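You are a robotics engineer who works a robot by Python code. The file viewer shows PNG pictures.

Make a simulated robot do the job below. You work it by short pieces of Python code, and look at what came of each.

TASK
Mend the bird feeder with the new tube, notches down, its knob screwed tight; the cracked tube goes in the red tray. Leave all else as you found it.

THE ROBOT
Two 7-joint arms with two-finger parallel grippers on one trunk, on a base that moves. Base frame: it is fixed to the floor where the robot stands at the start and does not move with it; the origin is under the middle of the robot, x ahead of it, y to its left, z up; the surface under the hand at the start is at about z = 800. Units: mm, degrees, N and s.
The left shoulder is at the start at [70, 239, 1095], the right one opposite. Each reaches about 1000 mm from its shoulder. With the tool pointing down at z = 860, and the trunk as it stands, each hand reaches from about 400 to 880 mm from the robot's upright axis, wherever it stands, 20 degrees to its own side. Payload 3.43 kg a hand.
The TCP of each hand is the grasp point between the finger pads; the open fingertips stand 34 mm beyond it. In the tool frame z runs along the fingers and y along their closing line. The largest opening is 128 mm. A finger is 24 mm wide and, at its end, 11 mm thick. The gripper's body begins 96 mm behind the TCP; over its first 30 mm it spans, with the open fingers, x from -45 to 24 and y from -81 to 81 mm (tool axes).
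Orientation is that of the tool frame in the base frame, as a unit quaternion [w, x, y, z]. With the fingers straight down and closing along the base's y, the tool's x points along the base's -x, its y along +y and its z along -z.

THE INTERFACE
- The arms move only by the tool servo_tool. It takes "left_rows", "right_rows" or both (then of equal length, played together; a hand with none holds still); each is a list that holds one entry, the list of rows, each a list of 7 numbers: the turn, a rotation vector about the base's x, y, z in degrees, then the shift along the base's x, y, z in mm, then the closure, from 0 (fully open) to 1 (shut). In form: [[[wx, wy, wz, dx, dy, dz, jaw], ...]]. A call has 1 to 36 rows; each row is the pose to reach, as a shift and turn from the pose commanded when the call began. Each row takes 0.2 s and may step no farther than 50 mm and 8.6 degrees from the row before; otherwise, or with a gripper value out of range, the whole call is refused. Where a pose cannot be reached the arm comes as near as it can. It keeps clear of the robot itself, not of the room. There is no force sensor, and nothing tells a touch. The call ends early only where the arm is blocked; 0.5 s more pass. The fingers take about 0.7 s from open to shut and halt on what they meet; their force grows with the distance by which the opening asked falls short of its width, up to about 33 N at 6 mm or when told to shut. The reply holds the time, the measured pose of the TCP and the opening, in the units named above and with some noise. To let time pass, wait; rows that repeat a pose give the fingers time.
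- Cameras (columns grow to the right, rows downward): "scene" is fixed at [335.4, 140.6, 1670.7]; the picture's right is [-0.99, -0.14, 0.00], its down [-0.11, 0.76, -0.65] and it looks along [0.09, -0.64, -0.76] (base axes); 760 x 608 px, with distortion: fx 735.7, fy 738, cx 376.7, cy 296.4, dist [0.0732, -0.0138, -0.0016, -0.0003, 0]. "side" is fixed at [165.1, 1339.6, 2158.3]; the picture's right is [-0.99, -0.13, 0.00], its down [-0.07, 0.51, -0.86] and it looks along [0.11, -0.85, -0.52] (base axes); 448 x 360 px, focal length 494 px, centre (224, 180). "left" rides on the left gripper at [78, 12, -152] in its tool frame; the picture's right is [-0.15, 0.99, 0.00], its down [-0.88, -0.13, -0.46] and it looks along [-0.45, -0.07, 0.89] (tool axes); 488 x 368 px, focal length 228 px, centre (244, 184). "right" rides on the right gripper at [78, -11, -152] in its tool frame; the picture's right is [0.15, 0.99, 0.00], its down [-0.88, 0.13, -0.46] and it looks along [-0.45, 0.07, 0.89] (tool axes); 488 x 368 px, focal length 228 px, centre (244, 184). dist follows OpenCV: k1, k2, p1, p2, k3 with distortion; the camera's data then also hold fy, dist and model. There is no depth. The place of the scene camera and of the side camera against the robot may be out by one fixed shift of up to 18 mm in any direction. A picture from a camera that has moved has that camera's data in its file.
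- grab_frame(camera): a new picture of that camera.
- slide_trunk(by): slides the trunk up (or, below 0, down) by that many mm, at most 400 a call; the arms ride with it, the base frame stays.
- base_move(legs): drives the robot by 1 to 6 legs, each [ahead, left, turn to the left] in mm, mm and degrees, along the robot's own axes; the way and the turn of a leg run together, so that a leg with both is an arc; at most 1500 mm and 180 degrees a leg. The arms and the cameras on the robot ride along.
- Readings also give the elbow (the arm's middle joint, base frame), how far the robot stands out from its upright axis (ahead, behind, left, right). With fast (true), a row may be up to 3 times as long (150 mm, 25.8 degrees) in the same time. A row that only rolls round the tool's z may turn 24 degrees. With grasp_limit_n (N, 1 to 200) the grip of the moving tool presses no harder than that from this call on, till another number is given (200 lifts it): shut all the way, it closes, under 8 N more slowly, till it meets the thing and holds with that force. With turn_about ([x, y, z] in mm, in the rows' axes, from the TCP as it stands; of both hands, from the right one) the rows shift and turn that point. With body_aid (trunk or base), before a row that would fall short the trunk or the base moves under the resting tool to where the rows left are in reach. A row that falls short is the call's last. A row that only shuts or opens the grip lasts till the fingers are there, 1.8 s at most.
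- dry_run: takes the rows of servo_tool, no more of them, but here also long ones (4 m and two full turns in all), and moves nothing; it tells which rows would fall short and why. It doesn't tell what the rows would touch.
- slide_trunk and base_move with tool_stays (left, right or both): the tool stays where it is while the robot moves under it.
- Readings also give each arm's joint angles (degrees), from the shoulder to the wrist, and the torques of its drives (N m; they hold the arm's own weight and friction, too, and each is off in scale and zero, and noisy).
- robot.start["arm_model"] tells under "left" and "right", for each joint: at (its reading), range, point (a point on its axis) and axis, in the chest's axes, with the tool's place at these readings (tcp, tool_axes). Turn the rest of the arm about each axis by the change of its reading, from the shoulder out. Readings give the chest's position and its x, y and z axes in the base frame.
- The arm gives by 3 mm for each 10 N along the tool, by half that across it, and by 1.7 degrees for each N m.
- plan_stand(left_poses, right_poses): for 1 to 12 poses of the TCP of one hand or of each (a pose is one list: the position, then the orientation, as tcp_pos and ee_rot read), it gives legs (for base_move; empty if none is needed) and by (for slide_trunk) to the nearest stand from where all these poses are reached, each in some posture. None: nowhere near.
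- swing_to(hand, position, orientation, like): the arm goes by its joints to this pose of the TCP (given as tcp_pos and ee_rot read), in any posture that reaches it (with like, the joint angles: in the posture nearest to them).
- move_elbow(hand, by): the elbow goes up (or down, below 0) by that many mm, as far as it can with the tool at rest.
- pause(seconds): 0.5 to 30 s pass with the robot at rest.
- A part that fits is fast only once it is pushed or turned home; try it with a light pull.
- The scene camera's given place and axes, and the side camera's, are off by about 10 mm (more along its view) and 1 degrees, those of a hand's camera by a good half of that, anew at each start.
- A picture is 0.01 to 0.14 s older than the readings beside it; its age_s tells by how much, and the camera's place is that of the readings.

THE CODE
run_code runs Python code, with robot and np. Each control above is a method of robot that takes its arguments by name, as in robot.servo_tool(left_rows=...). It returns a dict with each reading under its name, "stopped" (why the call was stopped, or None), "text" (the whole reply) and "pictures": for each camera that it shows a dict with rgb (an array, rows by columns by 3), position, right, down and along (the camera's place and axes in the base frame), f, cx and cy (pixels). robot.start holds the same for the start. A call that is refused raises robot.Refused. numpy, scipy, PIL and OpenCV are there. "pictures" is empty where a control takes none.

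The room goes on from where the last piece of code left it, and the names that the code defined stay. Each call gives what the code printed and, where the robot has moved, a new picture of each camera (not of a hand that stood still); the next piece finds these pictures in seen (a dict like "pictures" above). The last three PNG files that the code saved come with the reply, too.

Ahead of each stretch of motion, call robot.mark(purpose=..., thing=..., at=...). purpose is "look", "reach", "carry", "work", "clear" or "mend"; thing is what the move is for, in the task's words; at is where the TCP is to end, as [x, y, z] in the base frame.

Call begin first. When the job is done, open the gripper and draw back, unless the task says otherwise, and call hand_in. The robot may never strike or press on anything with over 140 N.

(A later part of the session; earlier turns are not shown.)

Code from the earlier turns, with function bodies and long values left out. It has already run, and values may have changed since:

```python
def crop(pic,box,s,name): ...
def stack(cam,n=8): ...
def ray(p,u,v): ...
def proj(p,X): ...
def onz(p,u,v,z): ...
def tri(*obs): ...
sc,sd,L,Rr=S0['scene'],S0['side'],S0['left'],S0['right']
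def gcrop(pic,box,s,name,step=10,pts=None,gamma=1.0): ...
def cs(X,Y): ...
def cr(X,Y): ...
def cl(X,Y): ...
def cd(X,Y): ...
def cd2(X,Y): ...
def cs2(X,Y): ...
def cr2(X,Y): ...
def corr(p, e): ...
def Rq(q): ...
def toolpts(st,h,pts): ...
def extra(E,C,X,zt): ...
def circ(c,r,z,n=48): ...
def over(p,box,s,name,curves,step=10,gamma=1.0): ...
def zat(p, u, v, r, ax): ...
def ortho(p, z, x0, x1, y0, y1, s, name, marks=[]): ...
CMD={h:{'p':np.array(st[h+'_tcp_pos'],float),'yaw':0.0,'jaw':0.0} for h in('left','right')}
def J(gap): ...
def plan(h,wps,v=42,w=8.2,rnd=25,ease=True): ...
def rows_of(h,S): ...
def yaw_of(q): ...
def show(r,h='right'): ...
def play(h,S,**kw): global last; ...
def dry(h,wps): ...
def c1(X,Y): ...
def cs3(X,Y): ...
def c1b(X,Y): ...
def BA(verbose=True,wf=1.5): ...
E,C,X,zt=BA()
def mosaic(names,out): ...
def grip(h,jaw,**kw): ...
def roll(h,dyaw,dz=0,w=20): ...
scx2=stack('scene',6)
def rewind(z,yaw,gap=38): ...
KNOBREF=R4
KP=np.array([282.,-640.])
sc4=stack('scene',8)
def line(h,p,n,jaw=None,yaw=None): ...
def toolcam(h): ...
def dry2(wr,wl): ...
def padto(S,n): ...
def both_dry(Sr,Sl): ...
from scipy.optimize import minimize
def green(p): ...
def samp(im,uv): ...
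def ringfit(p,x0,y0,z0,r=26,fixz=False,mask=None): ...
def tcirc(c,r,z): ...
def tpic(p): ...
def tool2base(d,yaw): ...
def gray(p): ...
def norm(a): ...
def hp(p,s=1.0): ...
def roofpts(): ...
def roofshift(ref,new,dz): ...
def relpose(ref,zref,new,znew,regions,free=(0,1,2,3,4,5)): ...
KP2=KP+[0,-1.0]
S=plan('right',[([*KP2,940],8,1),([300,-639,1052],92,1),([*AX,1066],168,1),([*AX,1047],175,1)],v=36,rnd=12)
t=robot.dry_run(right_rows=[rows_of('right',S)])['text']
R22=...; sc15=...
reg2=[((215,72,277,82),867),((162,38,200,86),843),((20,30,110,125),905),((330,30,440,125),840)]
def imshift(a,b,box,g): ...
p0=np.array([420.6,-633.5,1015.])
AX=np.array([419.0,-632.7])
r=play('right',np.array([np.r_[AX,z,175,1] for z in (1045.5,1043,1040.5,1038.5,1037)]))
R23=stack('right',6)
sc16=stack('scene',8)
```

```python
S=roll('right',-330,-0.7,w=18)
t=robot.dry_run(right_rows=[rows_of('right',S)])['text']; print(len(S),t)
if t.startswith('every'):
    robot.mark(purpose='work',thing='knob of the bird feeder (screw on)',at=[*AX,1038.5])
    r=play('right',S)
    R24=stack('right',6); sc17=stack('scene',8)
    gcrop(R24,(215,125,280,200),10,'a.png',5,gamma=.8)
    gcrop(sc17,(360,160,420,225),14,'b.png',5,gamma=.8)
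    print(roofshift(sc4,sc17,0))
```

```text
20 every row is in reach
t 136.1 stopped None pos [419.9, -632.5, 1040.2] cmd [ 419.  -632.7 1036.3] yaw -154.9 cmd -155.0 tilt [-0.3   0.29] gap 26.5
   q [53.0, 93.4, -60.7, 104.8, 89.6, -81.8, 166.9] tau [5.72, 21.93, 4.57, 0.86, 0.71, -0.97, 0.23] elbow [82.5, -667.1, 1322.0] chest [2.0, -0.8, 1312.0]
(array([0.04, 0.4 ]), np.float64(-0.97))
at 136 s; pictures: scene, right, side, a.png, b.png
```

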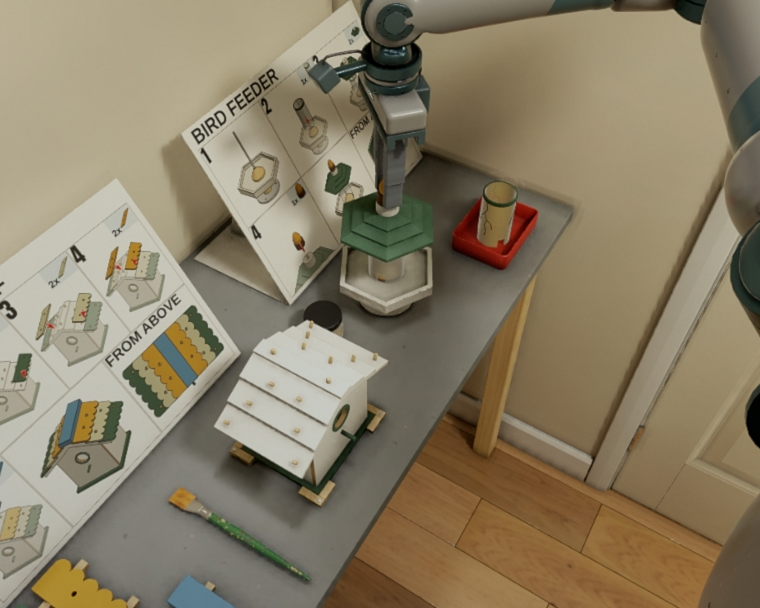

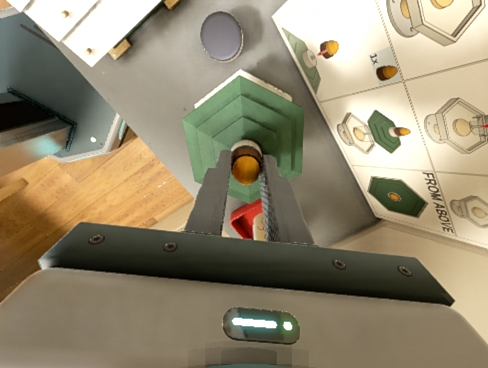

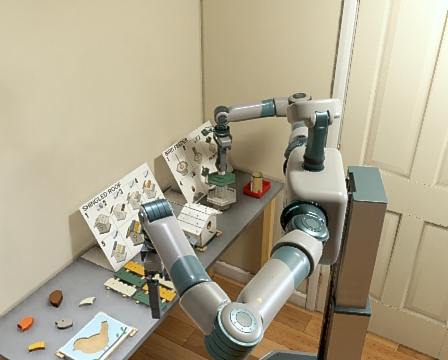

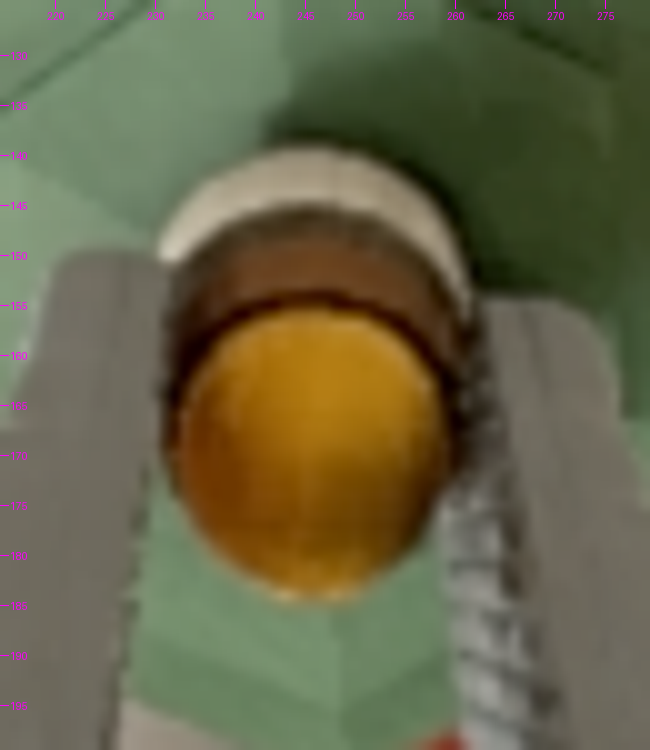

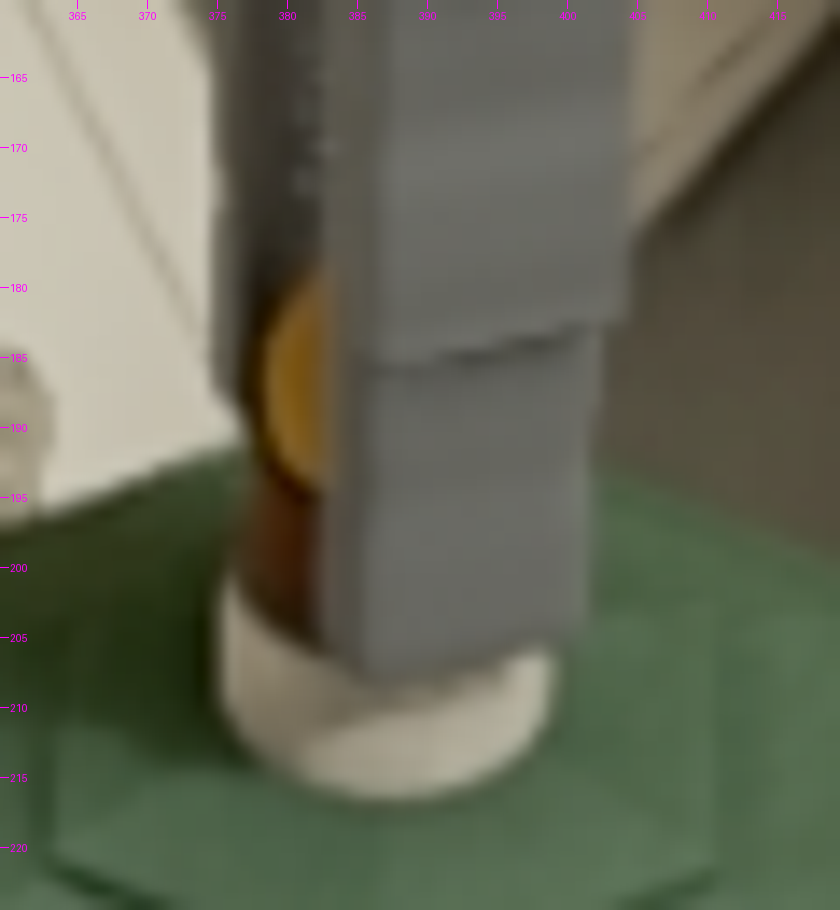

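```python
AX=np.array([419.7,-632.6])
r=play('right',np.array([np.r_[AX,z,-155,1] for z in (1039.5,1042.5)]))
sc18=stack('scene',8)
print('finger shift in scene',imshift(sc17,sc18,(378,172,404,196),[0,0]))
```

```text
t 136.8 stopped None pos [420.1, -632.6, 1040.3] cmd [ 419.7 -632.6 1042.5] yaw -154.8 cmd -155.0 tilt [0.06 0.25] gap 26.5
   q [53.1, 93.3, -60.5, 104.9, 89.7, -82.2, 167.0] tau [12.01, 26.37, 10.14, -0.2, 0.11, -0.9, 0.08] elbow [82.4, -673.4, 1322.4] chest [4.1, -1.3, 1310.5]
finger shift in scene (array([-0.02, -0.03]), np.float64(-0.99))
at 137 s; pictures: scene, side
```

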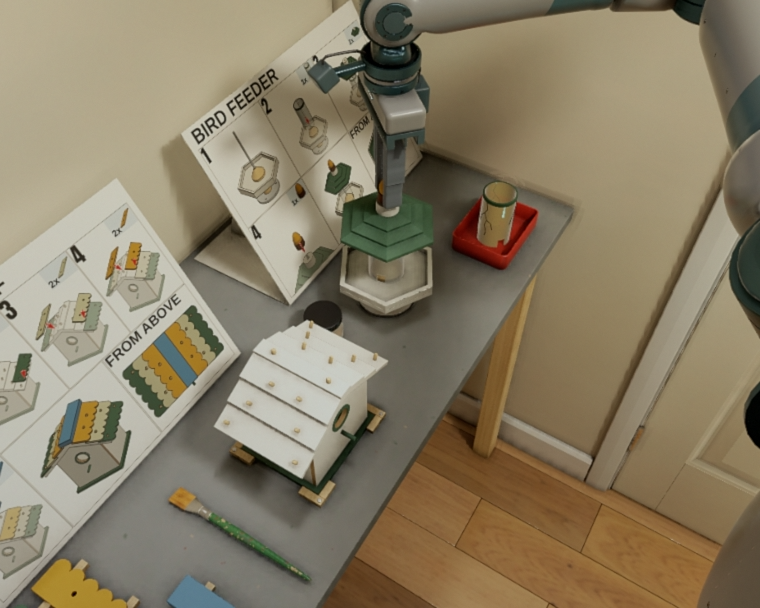

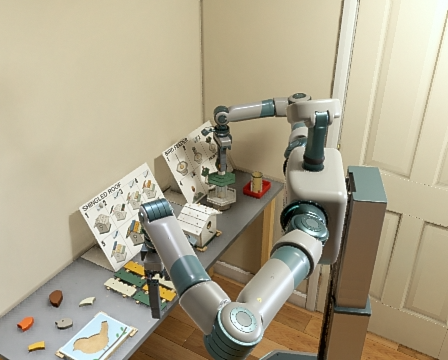

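```python
def rewind(z,yaw,gap=38):
    c=CMD['right']; S0_=np.array([np.r_[AX,z,c['yaw'],J(gap)]]*2)
    n=int(np.ceil(abs(yaw-c['yaw'])/22))+1; w=np.ones(n); w[[0,-1]]=.5; s=np.cumsum(w)/w.sum()
    return play('right',np.vstack([S0_,[np.r_[AX,z,c['yaw']+(yaw-c['yaw'])*k,J(gap)] for k in s]]))
turned=330
for z0 in (1038.0,1036.9):
    robot.mark(purpose='work',thing='knob of the bird feeder (screw on)',at=[*AX,z0-1.6])
    r=rewind(z0,178); r=grip('right',1.0)
    r=play('right',roll('right',-333,-1.6,w=20)); turned+=333
    s_=stack('scene',6); print('turned',turned,'finger shift',imshift(sc17,s_,(378,172,404,196),[0,.5]),'roof',roofshift(sc4,s_,0))
    if r['stopped'] or r['right_joint torques'][6]>0.42: break
R25=stack('right',6)
gcrop(R25,(215,125,280,200),10,'a.png',5,gamma=.8)
gcrop(s_,(360,160,420,225),14,'b.png',5,gamma=.8)
```

```text
t 141.0 stopped None pos [418.9, -632.7, 1037.0] cmd [ 419.7 -632.6 1038. ] yaw 178.1 cmd 178.0 tilt [ 0.23 -0.  ] gap 37.5
   q [44.1, 93.4, -52.4, 104.4, 90.3, -81.6, -166.3] tau [10.48, 26.77, 9.12, -0.51, 0.18, -0.32, 0.08] elbow [86.4, -668.3, 1326.4] chest [2.9, -0.9, 1310.8]
t 141.6 stopped None pos [418.8, -633.1, 1036.8] cmd [ 419.7 -632.6 1038. ] yaw 178.1 cmd 178.0 tilt [-0.   -0.11] gap 26.9
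   q [44.0, 93.7, -52.5, 104.6, 90.4, -81.0, -166.3] tau [10.33, 26.17, 9.17, 0.92, 0.47, -0.25, 0.0] elbow [85.1, -667.2, 1327.9] chest [3.1, -1.2, 1310.8]
t 145.7 stopped None pos [420.4, -633.4, 1036.9] cmd [ 419.7 -632.6 1036.4] yaw -155.3 cmd -155.0 tilt [0.22 0.05] gap 26.9
   q [37.1, 93.7, -46.1, 104.5, 90.5, -80.6, 167.2] tau [10.04, 28.2, 8.24, 1.15, 0.71, -0.1, 0.18] elbow [83.8, -668.5, 1328.0] chest [2.8, -1.4, 1310.8]
turned 663 finger shift (array([0.04, 1.07]), np.float64(-0.98)) roof (array([0.04, 0.39]), np.float64(-0.97))
t 150.3 stopped None pos [420.2, -632.7, 1038.4] cmd [ 419.7 -632.6 1036.9] yaw 178.2 cmd 178.0 tilt [ 0.11 -0.12] gap 37.5
   q [34.5, 94.0, -43.4, 104.4, 91.1, -80.6, -166.3] tau [10.96, 29.82, 8.72, -0.38, 0.03, -0.22, 0.04] elbow [83.8, -668.5, 1328.0] chest [2.5, -0.1, 1309.9]
t 150.9 stopped None pos [420.3, -633.1, 1038.3] cmd [ 419.7 -632.6 1036.9] yaw 178.2 cmd 178.0 tilt [ 0.23 -0.12] gap 26.8
   q [34.5, 93.9, -43.3, 104.3, 91.1, -80.7, -166.3] tau [11.78, 29.42, 8.59, 0.5, 0.42, -0.19, 0.16] elbow [83.8, -668.5, 1328.0] chest [2.5, -0.5, 1309.9]
t 155.0 stopped None pos [421.3, -633.5, 1035.4] cmd [ 419.7 -632.6 1035.3] yaw -155.3 cmd -155.0 tilt [0.2  0.16] gap 26.8
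   q [29.6, 94.3, -39.1, 104.3, 91.2, -80.0, 167.0] tau [8.64, 30.48, 7.02, 0.05, 0.39, -0.36, 0.15] elbow [87.2, -666.4, 1333.3] chest [2.4, 0.1, 1309.9]
turned 996 finger shift (array([-0.23,  1.38]), np.float64(-0.97)) roof (array([0.04, 0.39]), np.float64(-0.97))
at 155 s; pictures: scene, right, side, a.png, b.png
```

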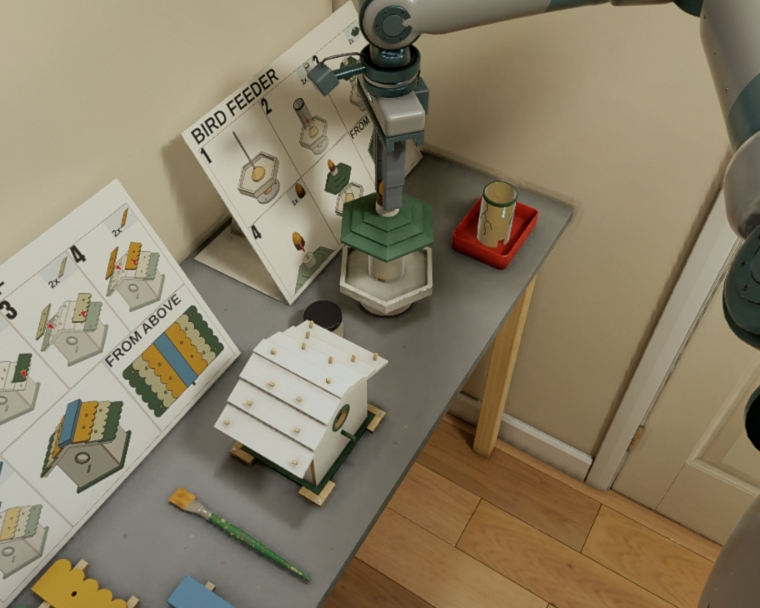

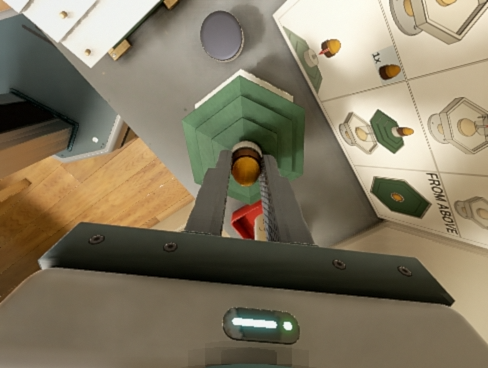

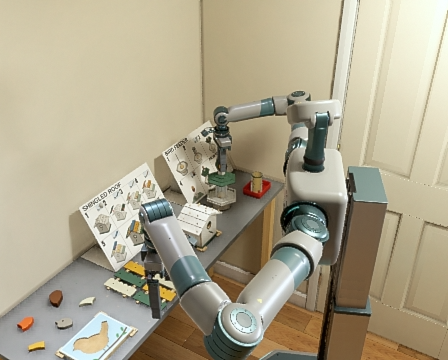

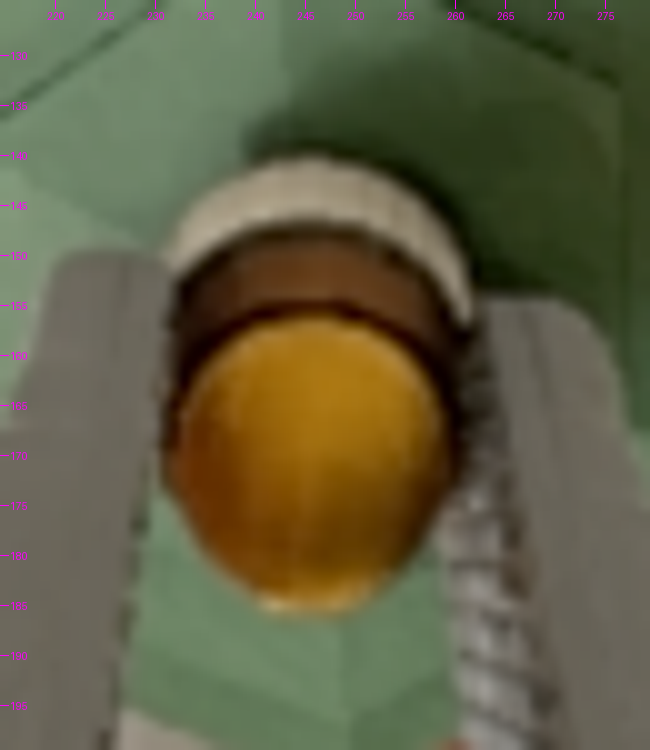

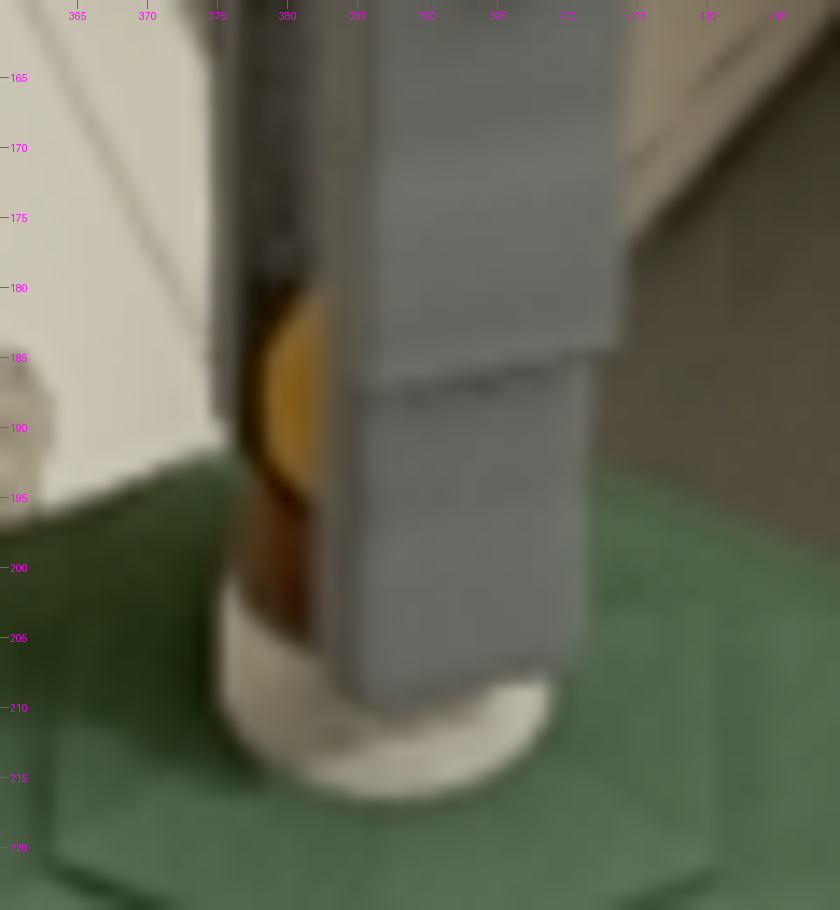

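```python
AX=np.array([420.0,-632.8])
z0=1035.6
robot.mark(purpose='work',thing='knob of the bird feeder (screw on)',at=[*AX,z0-1.4])
r=rewind(z0,178); r=grip('right',1.0)
r=play('right',roll('right',-333,-1.4,w=18)); turned+=333
s_=stack('scene',6); print('turned',turned,'finger shift',imshift(sc17,s_,(378,172,404,196),[0,1.5]),'roof',roofshift(sc4,s_,0))
R26=stack('right',6)
gcrop(R26,(215,125,280,200),10,'a.png',5,gamma=.8)
gcrop(s_,(330,160,450,320),6,'b.png',10,gamma=.8)
```

```text
t 159.6 stopped None pos [419.2, -632.6, 1036.6] cmd [ 420.  -632.8 1035.6] yaw 178.2 cmd 178.0 tilt [ 0.23 -0.12] gap 37.9
   q [30.4, 94.4, -39.8, 104.4, 91.4, -80.1, -166.3] tau [11.17, 30.92, 8.68, 0.28, 0.02, -0.18, 0.09] elbow [84.6, -668.8, 1329.3] chest [2.8, 0.8, 1306.5]
t 160.1 stopped None pos [419.5, -632.9, 1036.5] cmd [ 420.  -632.8 1035.6] yaw 178.2 cmd 178.0 tilt [ 0.23 -0.12] gap 26.6
   q [30.5, 94.3, -39.8, 104.4, 91.3, -80.2, -166.3] tau [11.51, 30.8, 8.21, -0.34, 0.22, -0.21, 0.04] elbow [84.6, -668.8, 1329.3] chest [2.9, 0.6, 1306.5]
t 164.6 stopped None pos [419.8, -634.1, 1033.4] cmd [ 420.  -632.8 1034.2] yaw -154.9 cmd -155.0 tilt [0.11 0.02] gap 26.4
   q [30.7, 94.3, -40.0, 104.4, 91.2, -80.1, 166.7] tau [10.4, 31.14, 8.25, 0.44, 0.22, -0.02, 0.26] elbow [84.0, -670.6, 1328.8] chest [2.0, -0.6, 1306.5]
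turned 1329 finger shift (array([-0.13,  2.17]), np.float64(-0.95)) roof (array([0.05, 0.38]), np.float64(-0.97))
at 165 s; pictures: scene, side, a.png, b.png
```

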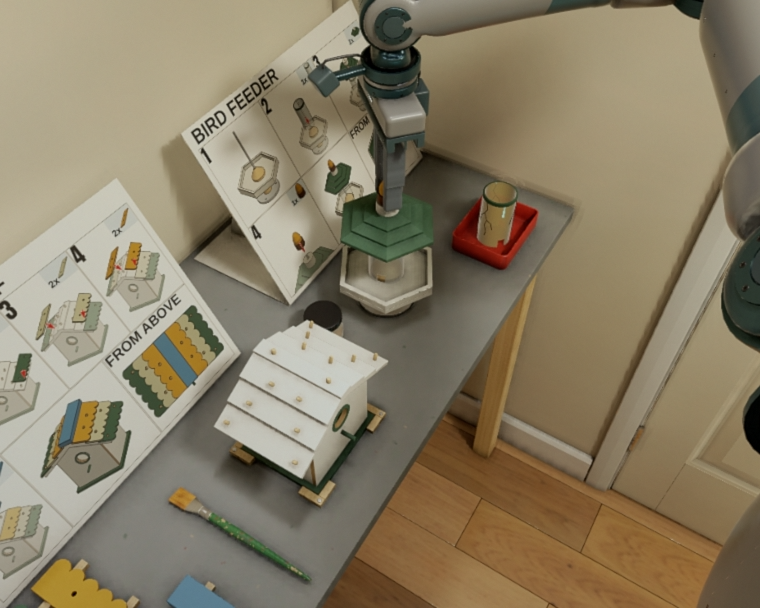

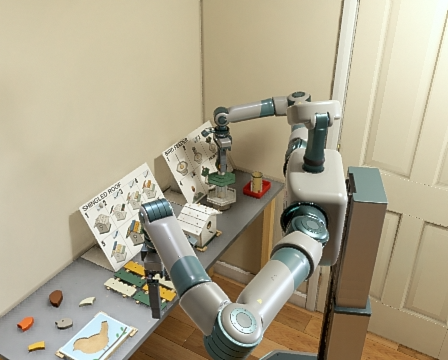

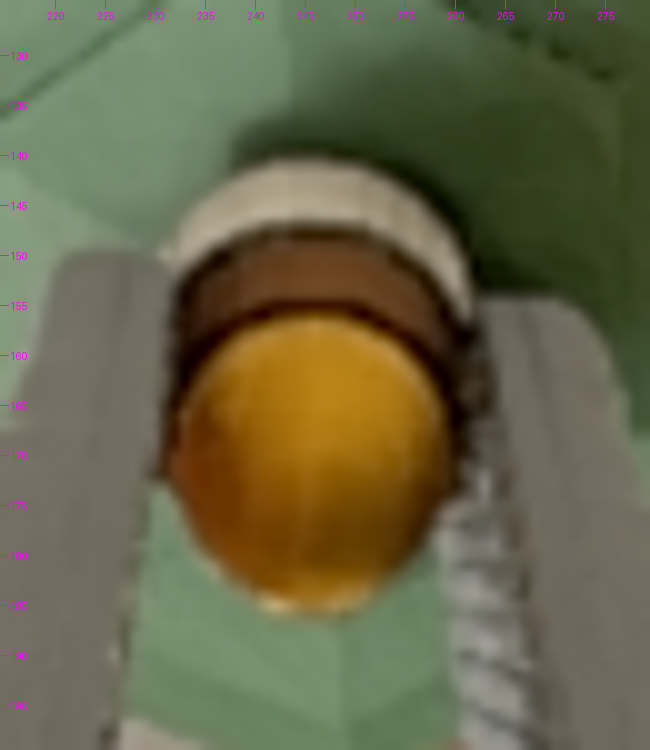

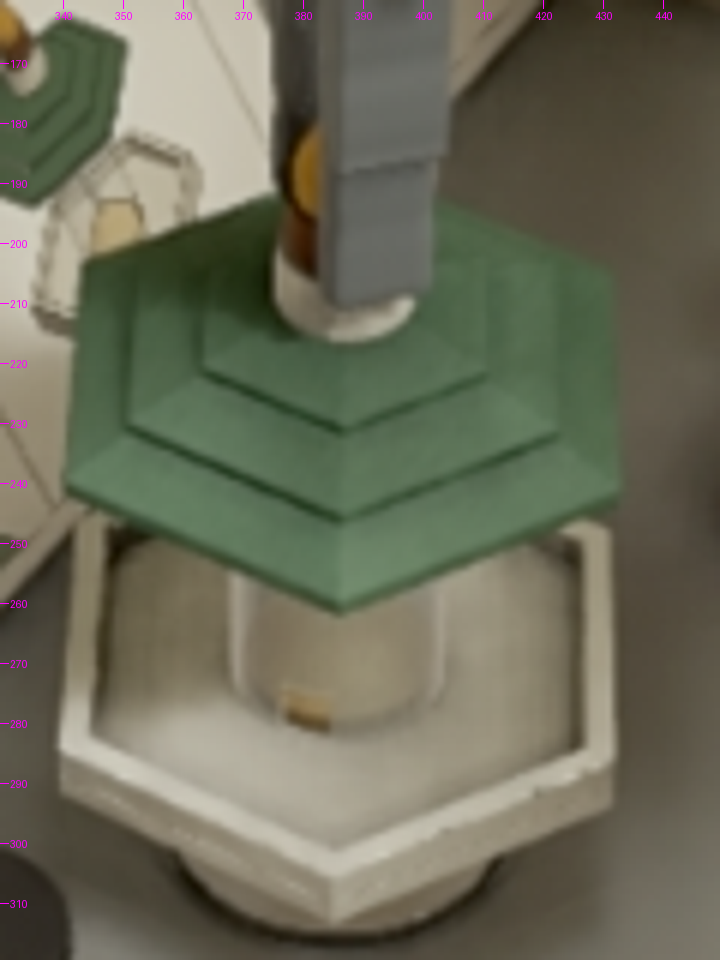

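```python
z0=1034.6
robot.mark(purpose='work',thing='knob of the bird feeder (tighten)',at=[*AX,1033.6])
r=rewind(z0,178); r=grip('right',1.0)
for i in range(6):
    r=play('right',roll('right',-54,-0.18,w=13.5)); turned+=54
    y=yaw_of(r['right_ee_rot'])[0]; lag=(y-CMD['right']['yaw']+180)%360-180
    print('turned',turned,'yaw lag %.2f'%lag,'tau7',r['right_joint torques'][6])
    if r['stopped'] or r['right_joint torques'][6]>0.40 or lag>0.7: break
s_=stack('scene',6); print('roof',roofshift(sc4,s_,0))
R27=stack('right',6)
gcrop(R27,(215,125,280,200),10,'a.png',5,gamma=.8)
gcrop(s_,(330,160,450,320),6,'b.png',10,gamma=.8)
```

```text
t 169.2 stopped None pos [419.5, -632.8, 1033.8] cmd [ 420.  -632.8 1034.6] yaw 178.2 cmd 178.0 tilt [ 0.23 -0.  ] gap 37.6
   q [27.6, 94.5, -37.3, 104.4, 91.6, -79.8, -166.4] tau [11.25, 32.63, 8.88, -0.12, 0.03, -0.23, 0.03] elbow [87.0, -669.8, 1331.7] chest [2.2, -0.5, 1306.5]
t 169.8 stopped None pos [419.7, -633.2, 1033.7] cmd [ 420.  -632.8 1034.6] yaw 178.2 cmd 178.0 tilt [ 0.23 -0.  ] gap 26.2
   q [27.7, 94.4, -37.2, 104.3, 91.5, -79.9, -166.4] tau [10.99, 31.75, 8.62, 0.29, 0.57, -0.23, 0.03] elbow [85.5, -669.0, 1330.8] chest [2.2, -0.9, 1306.5]
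t 171.3 stopped None pos [419.7, -633.0, 1033.5] cmd [ 420.  -632.8 1034.4] yaw 123.9 cmd 124.0 tilt [-0.05 -0.1 ] gap 26.2
   q [27.0, 94.7, -36.9, 104.4, 91.7, -79.4, -112.2] tau [10.69, 31.96, 9.38, -0.32, 0.23, -0.23, 0.19] elbow [85.8, -666.7, 1333.8] chest [2.1, -0.7, 1306.5]
turned 1383 yaw lag -0.05 tau7 0.19
t 172.8 stopped None pos [419.9, -633.0, 1033.4] cmd [ 420.  -632.8 1034.2] yaw 70.4 cmd 70.0 tilt [-0.19 -0.13] gap 26.2
   q [26.4, 95.0, -36.5, 104.5, 91.9, -78.8, -58.6] tau [10.81, 33.03, 7.37, -0.46, 0.2, -0.3, 0.29] elbow [90.2, -668.2, 1331.9] chest [2.3, -0.7, 1306.5]
turned 1437 yaw lag 0.37 tau7 0.29
t 174.2 stopped None pos [419.6, -633.1, 1034.4] cmd [ 420.  -632.8 1034.1] yaw 16.7 cmd 16.0 tilt [0.1  0.13] gap 26.2
   q [25.8, 94.8, -35.8, 104.5, 91.6, -79.3, -4.9] tau [10.49, 32.4, 8.17, -0.3, 0.36, -0.57, 0.65] elbow [90.2, -668.2, 1331.9] chest [2.3, -0.6, 1306.5]
turned 1491 yaw lag 0.68 tau7 0.65
roof (array([0.07, 0.45]), np.float64(-0.96))
at 174 s; pictures: scene, right, side, a.png, b.png
```

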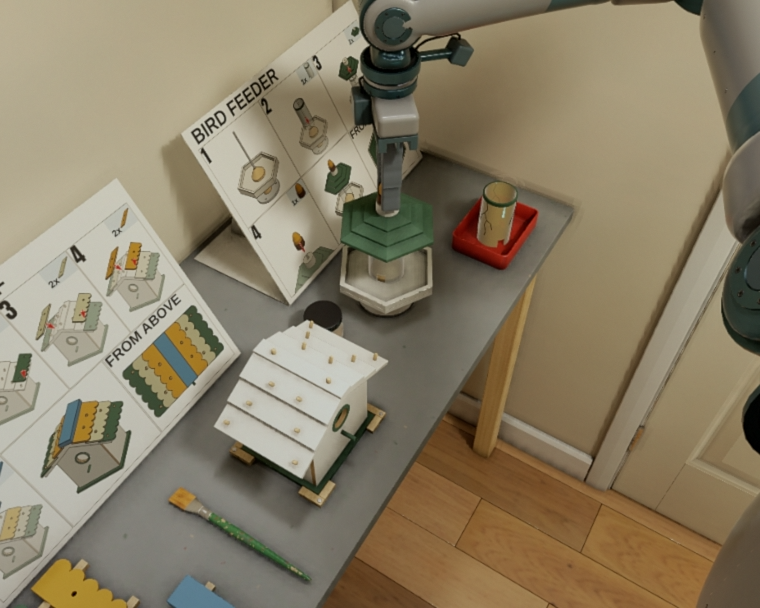

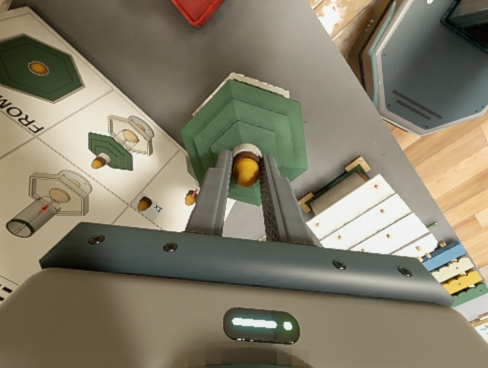

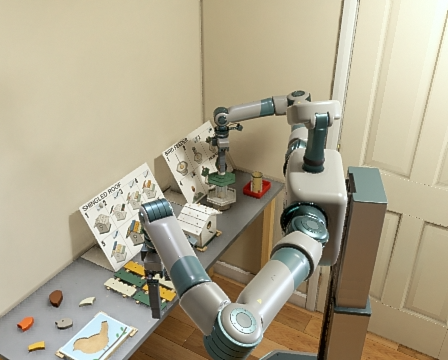

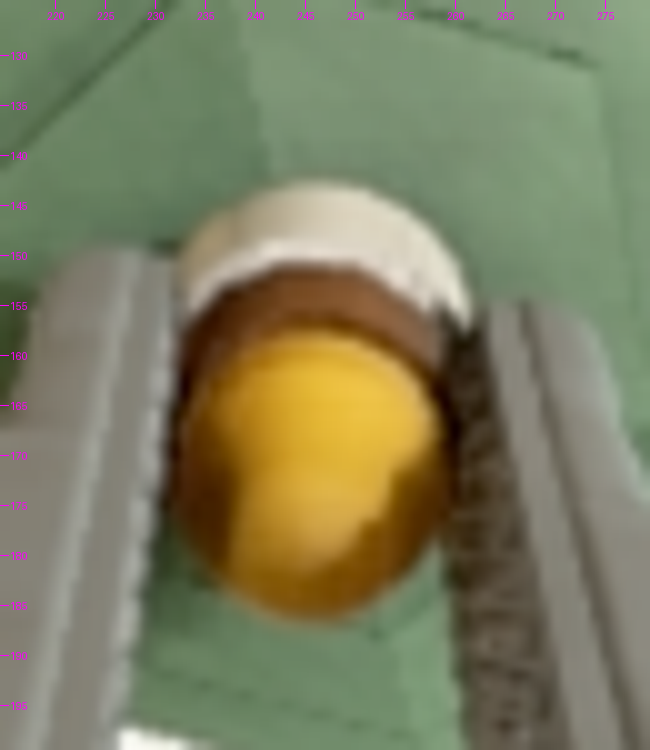

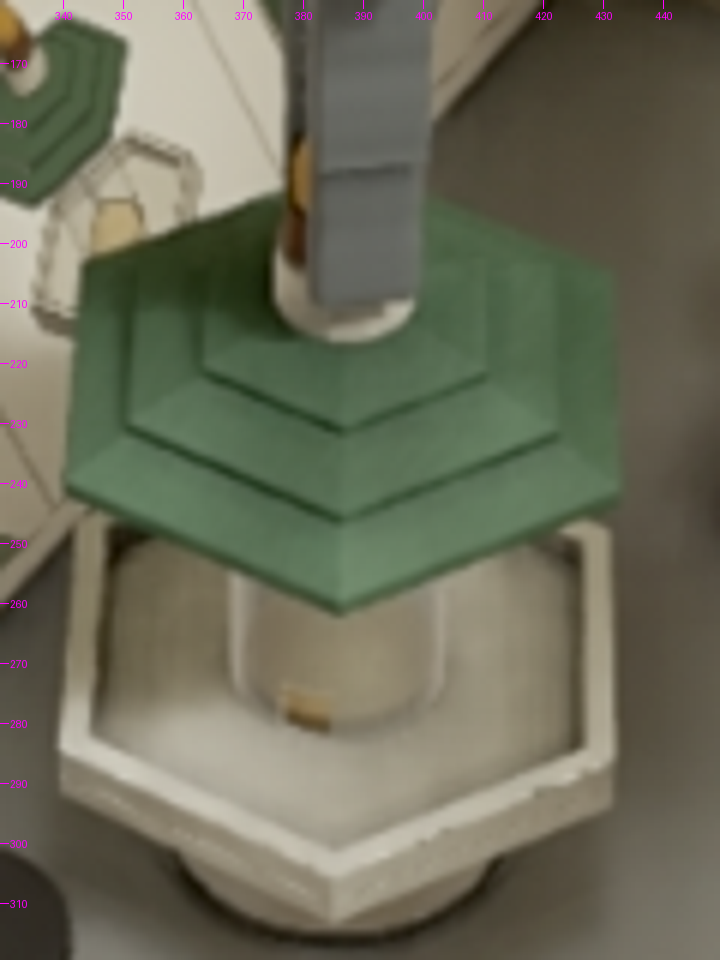

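```python
r=play('right',roll('right',-16,0,w=5.5)); turned+=16
y=yaw_of(r['right_ee_rot'])[0]; print('yaw lag %.2f'%((y-CMD['right']['yaw']+180)%360-180),'tau7',r['right_joint torques'][6])
s_=stack('scene',6); print('roof',roofshift(sc4,s_,0))
R28=stack('right',8)
gcrop(R28,(222,135,270,192),14,'a.png',5,gamma=.8); gcrop(R27,(222,135,270,192),14,'b.png',5,gamma=.8); mosaic(['a.png','b.png'],'a.png')
gcrop(s_,(330,160,450,320),6,'b.png',10,gamma=.8)
```

```text
t 175.3 stopped None pos [419.9, -633.0, 1034.4] cmd [ 420.  -632.8 1034.1] yaw 0.5 cmd 0.0 tilt [-0.12  0.11] gap 26.9
   q [25.6, 94.9, -35.7, 104.5, 91.6, -79.1, 11.5] tau [10.11, 33.88, 8.25, -0.33, 0.23, -0.13, 0.43] elbow [90.2, -668.2, 1331.9] chest [2.2, -0.7, 1306.5]
yaw lag 0.46 tau7 0.43
roof (array([0.11, 0.46]), np.float64(-0.97))
at 175 s; pictures: scene, right, side, a.png, b.png
```

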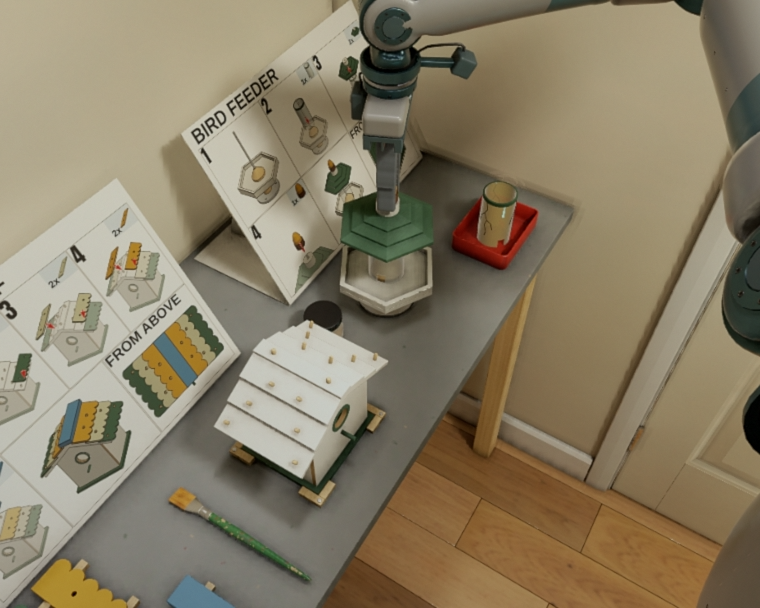

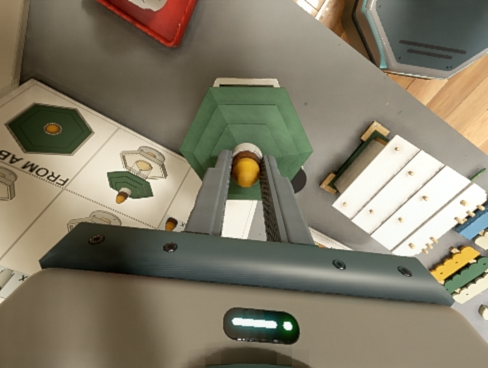

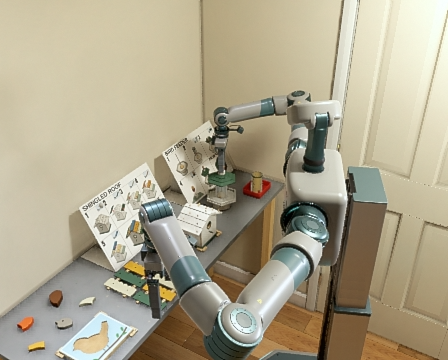

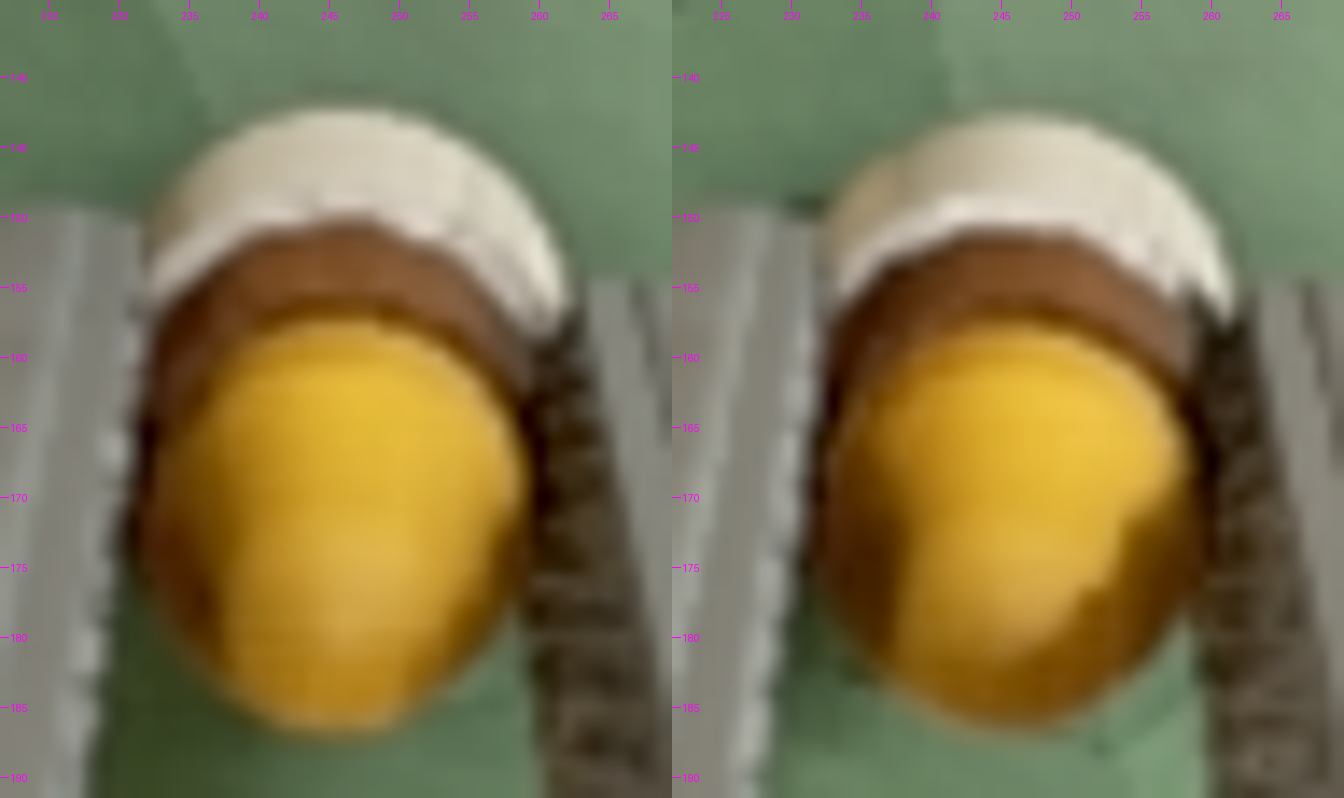

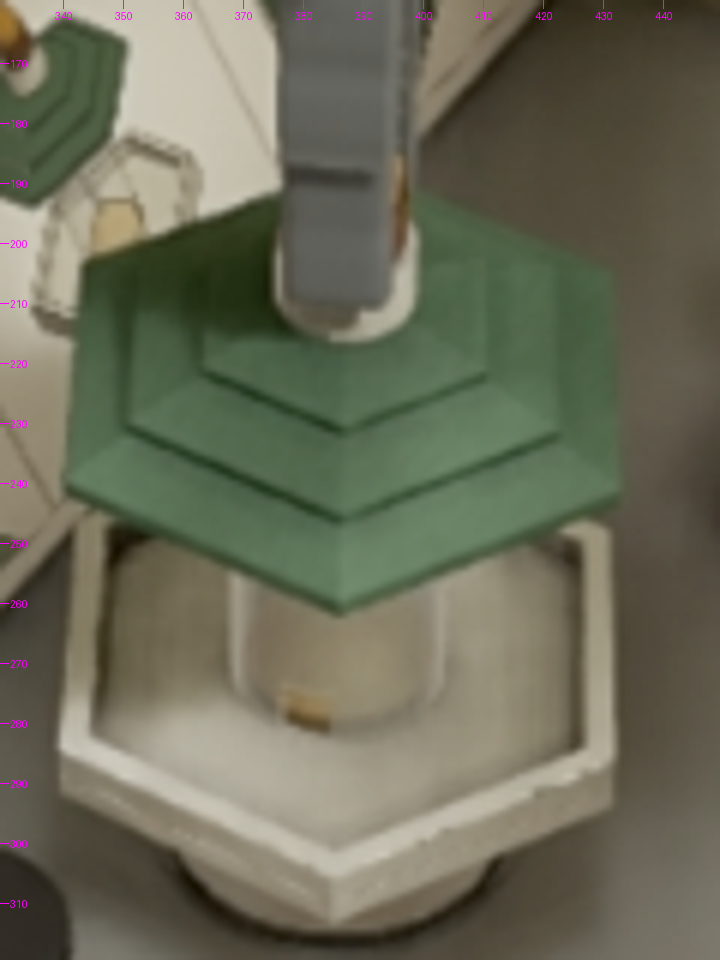

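```python
END=[360,-520,1150]
robot.mark(purpose='clear',thing='knob of the bird feeder',at=END)
S=plan('right',[([*AX,1095],0,J(80)),(END,0,0)],v=36,rnd=18)
S=np.vstack([[np.r_[AX,1034.1,0,J(38)],np.r_[AX,1035,0,J(50)]],S]); S[2:,4]=np.minimum(S[2:,4],J(54))
r=play('right',S)
scF=stack('scene',10); sdF=stack('side',8); RF=stack('right',6)
gcrop(scF,(330,160,560,330),6,'a.png',10,gamma=.8)
gcrop(scF,(368,172,408,220),14,'b.png',5,gamma=.8); gcrop(sc,(368,172,408,220),14,'c.png',5,gamma=.8); mosaic(['b.png','c.png'],'b.png')
print('knob shift vs start (px)',imshift(sc,scF,(378,178,398,208),[0,0]),'collar',imshift(sc,scF,(374,208,401,219),[0,0]),'roof',roofshift(sc4,scF,0))
for n,b in dict(jar=(302,299,343,320),house=(230,340,380,470),card=(200,130,320,290),card2=(110,290,230,410),tray=(452,236,505,270),dish=(338,280,434,318),brush=(240,535,312,584)).items(): print(n,imshift(sc,scF,b,[0,0]))
gcrop(RF,(100,40,400,240),4,'c.png',20)
```

```text
t 178.3 stopped None pos [359.9, -520.9, 1151.0] cmd [ 360. -520. 1150.] yaw 0.0 cmd 0.0 tilt [-0.11  0.11] gap 127.6
   q [33.3, 103.0, -27.6, 126.9, 102.3, -88.4, 30.2] tau [8.16, 27.63, 6.76, -1.88, 0.16, -0.36, 0.17] elbow [46.3, -658.0, 1392.3] chest [2.7, -0.9, 1304.9]
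knob shift vs start (px) (array([ 0.07, -0.1 ]), np.float64(-0.94)) collar (array([-0.06,  0.14]), np.float64(-0.98)) roof (array([0.12, 0.49]), np.float64(-0.92))
jar (array([ 0.05, -0.04]), np.float64(-0.99))
house (array([-0.  ,  0.01]), np.float64(-0.99))
card (array([-0.01, -0.  ]), np.float64(-0.99))
card2 (array([ 0., -0.]), np.float64(-0.99))
tray (array([0.29, 0.1 ]), np.float64(-0.78))
dish (array([-0.  ,  0.05]), np.float64(-0.92))
brush (array([0.09, 0.14]), np.float64(-0.94))
at 178 s; pictures: scene, right, side, a.png, b.png, c.png
```

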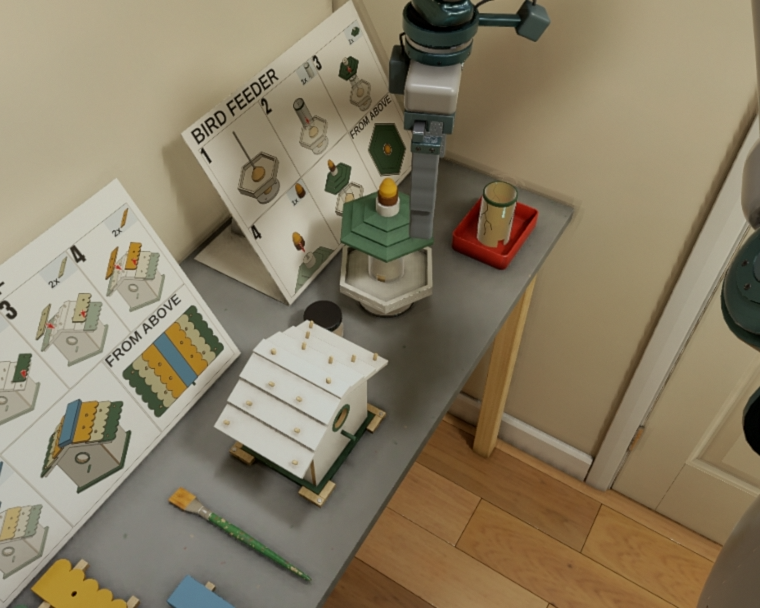

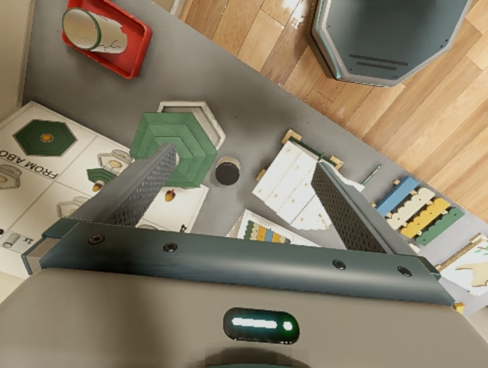

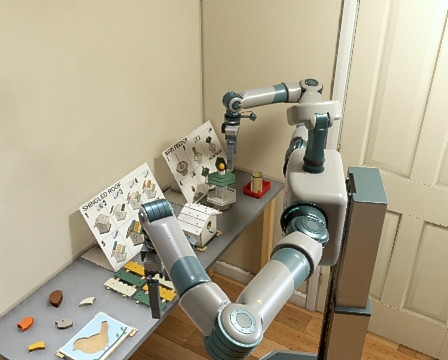

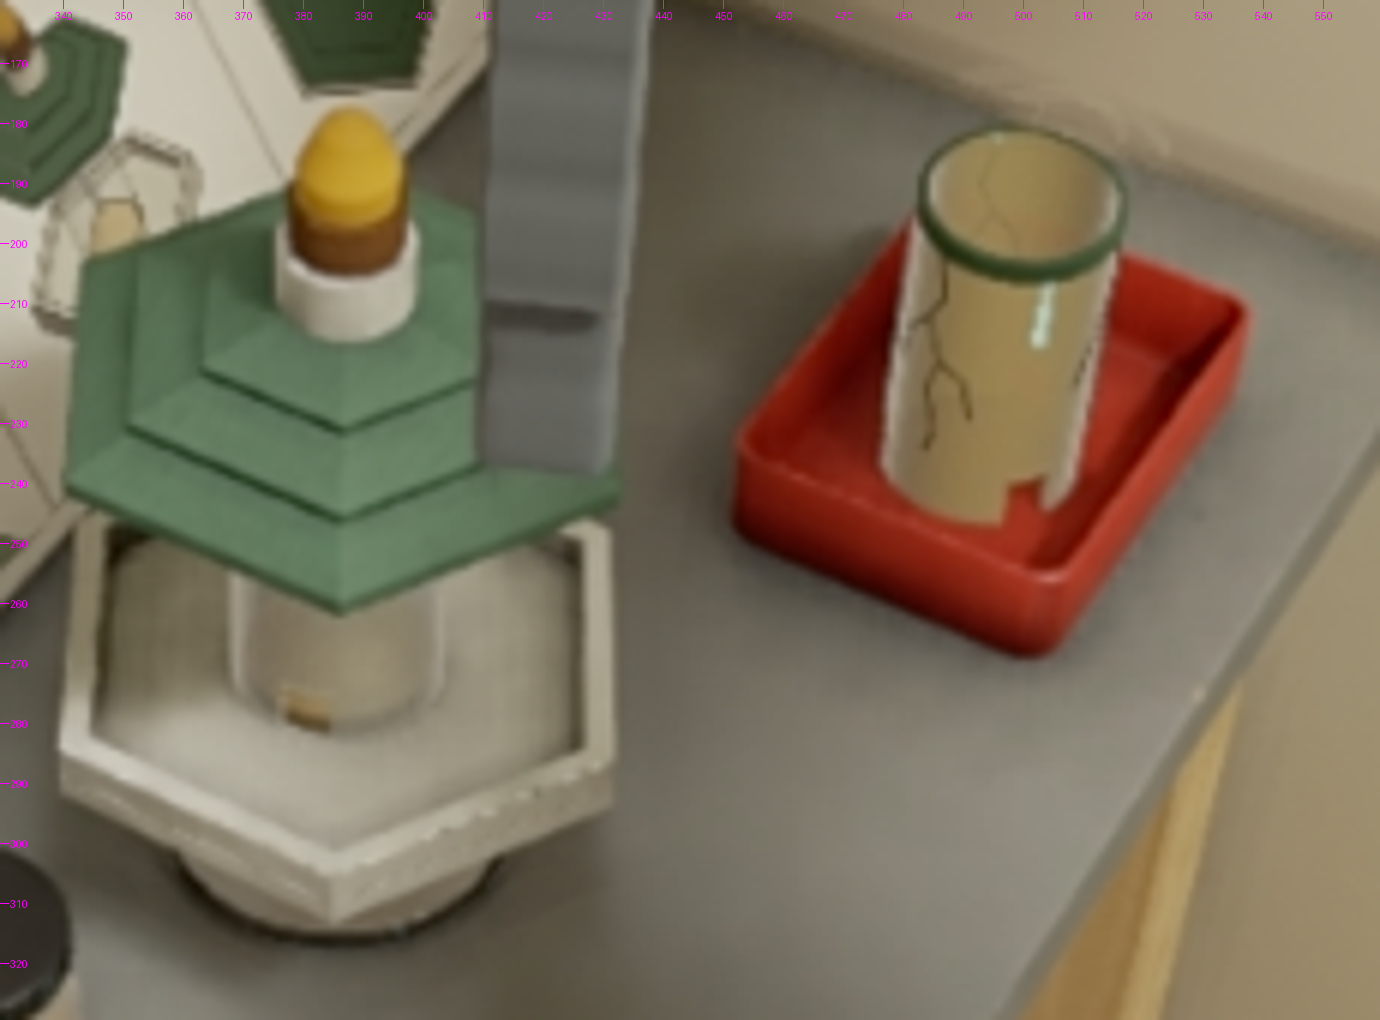

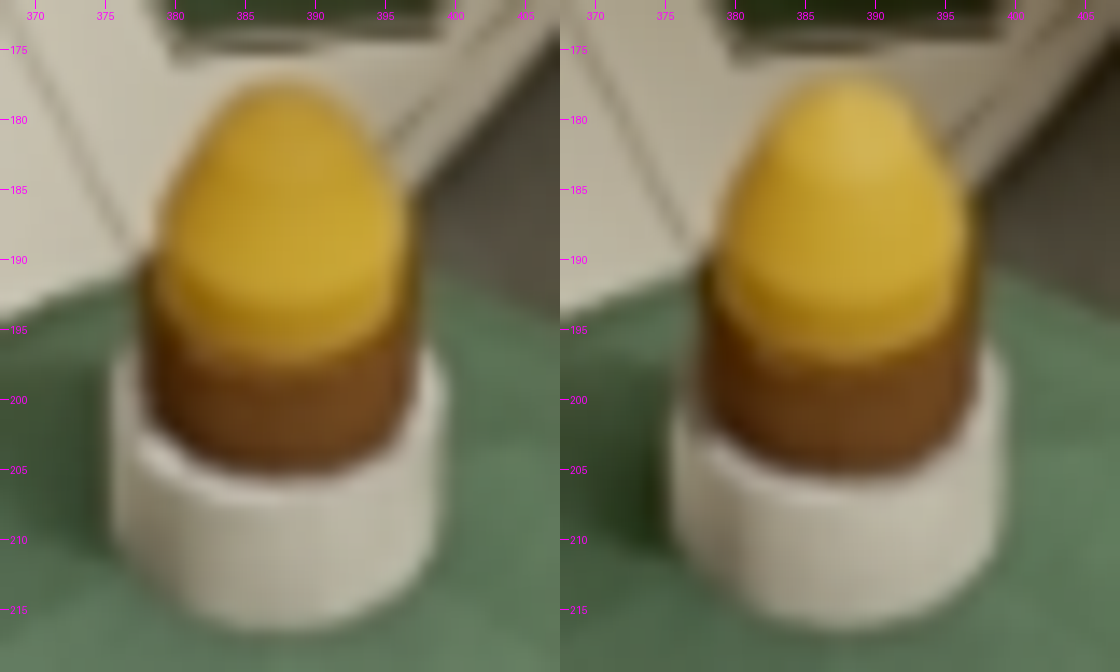

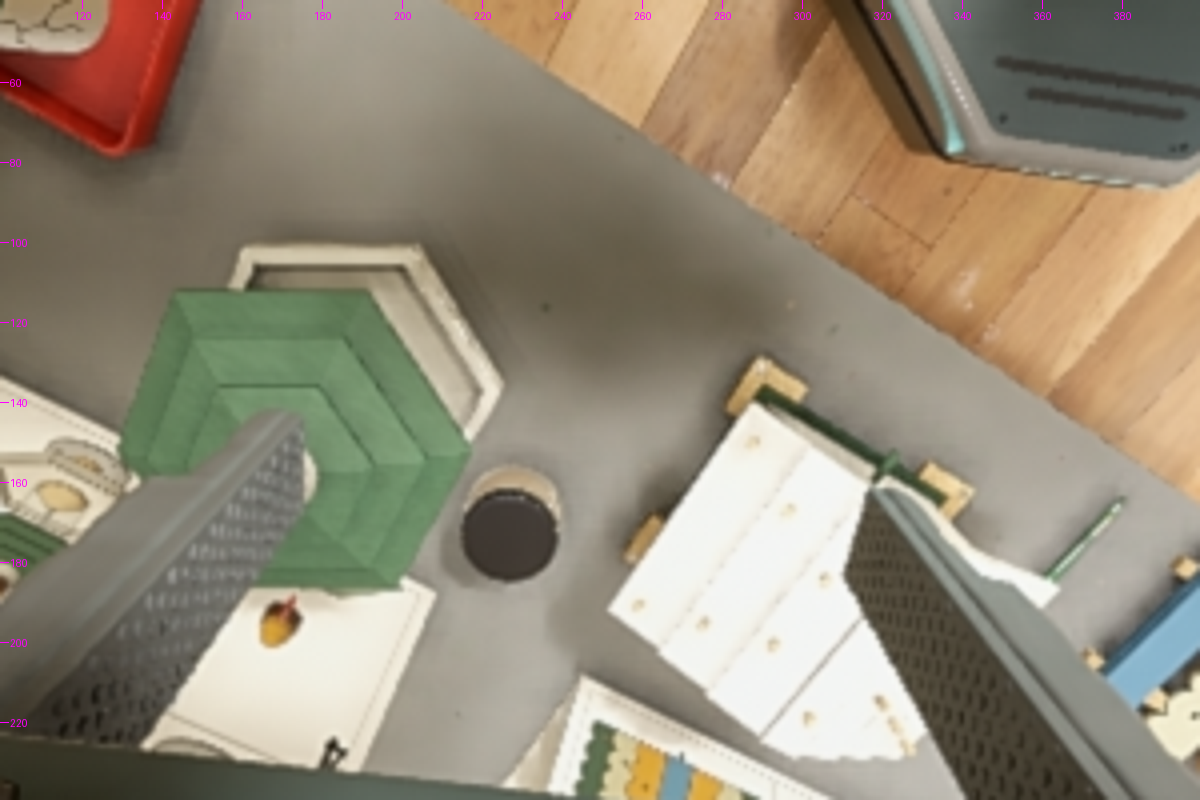

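Request:
hand_in()

```text
Handed in.
```

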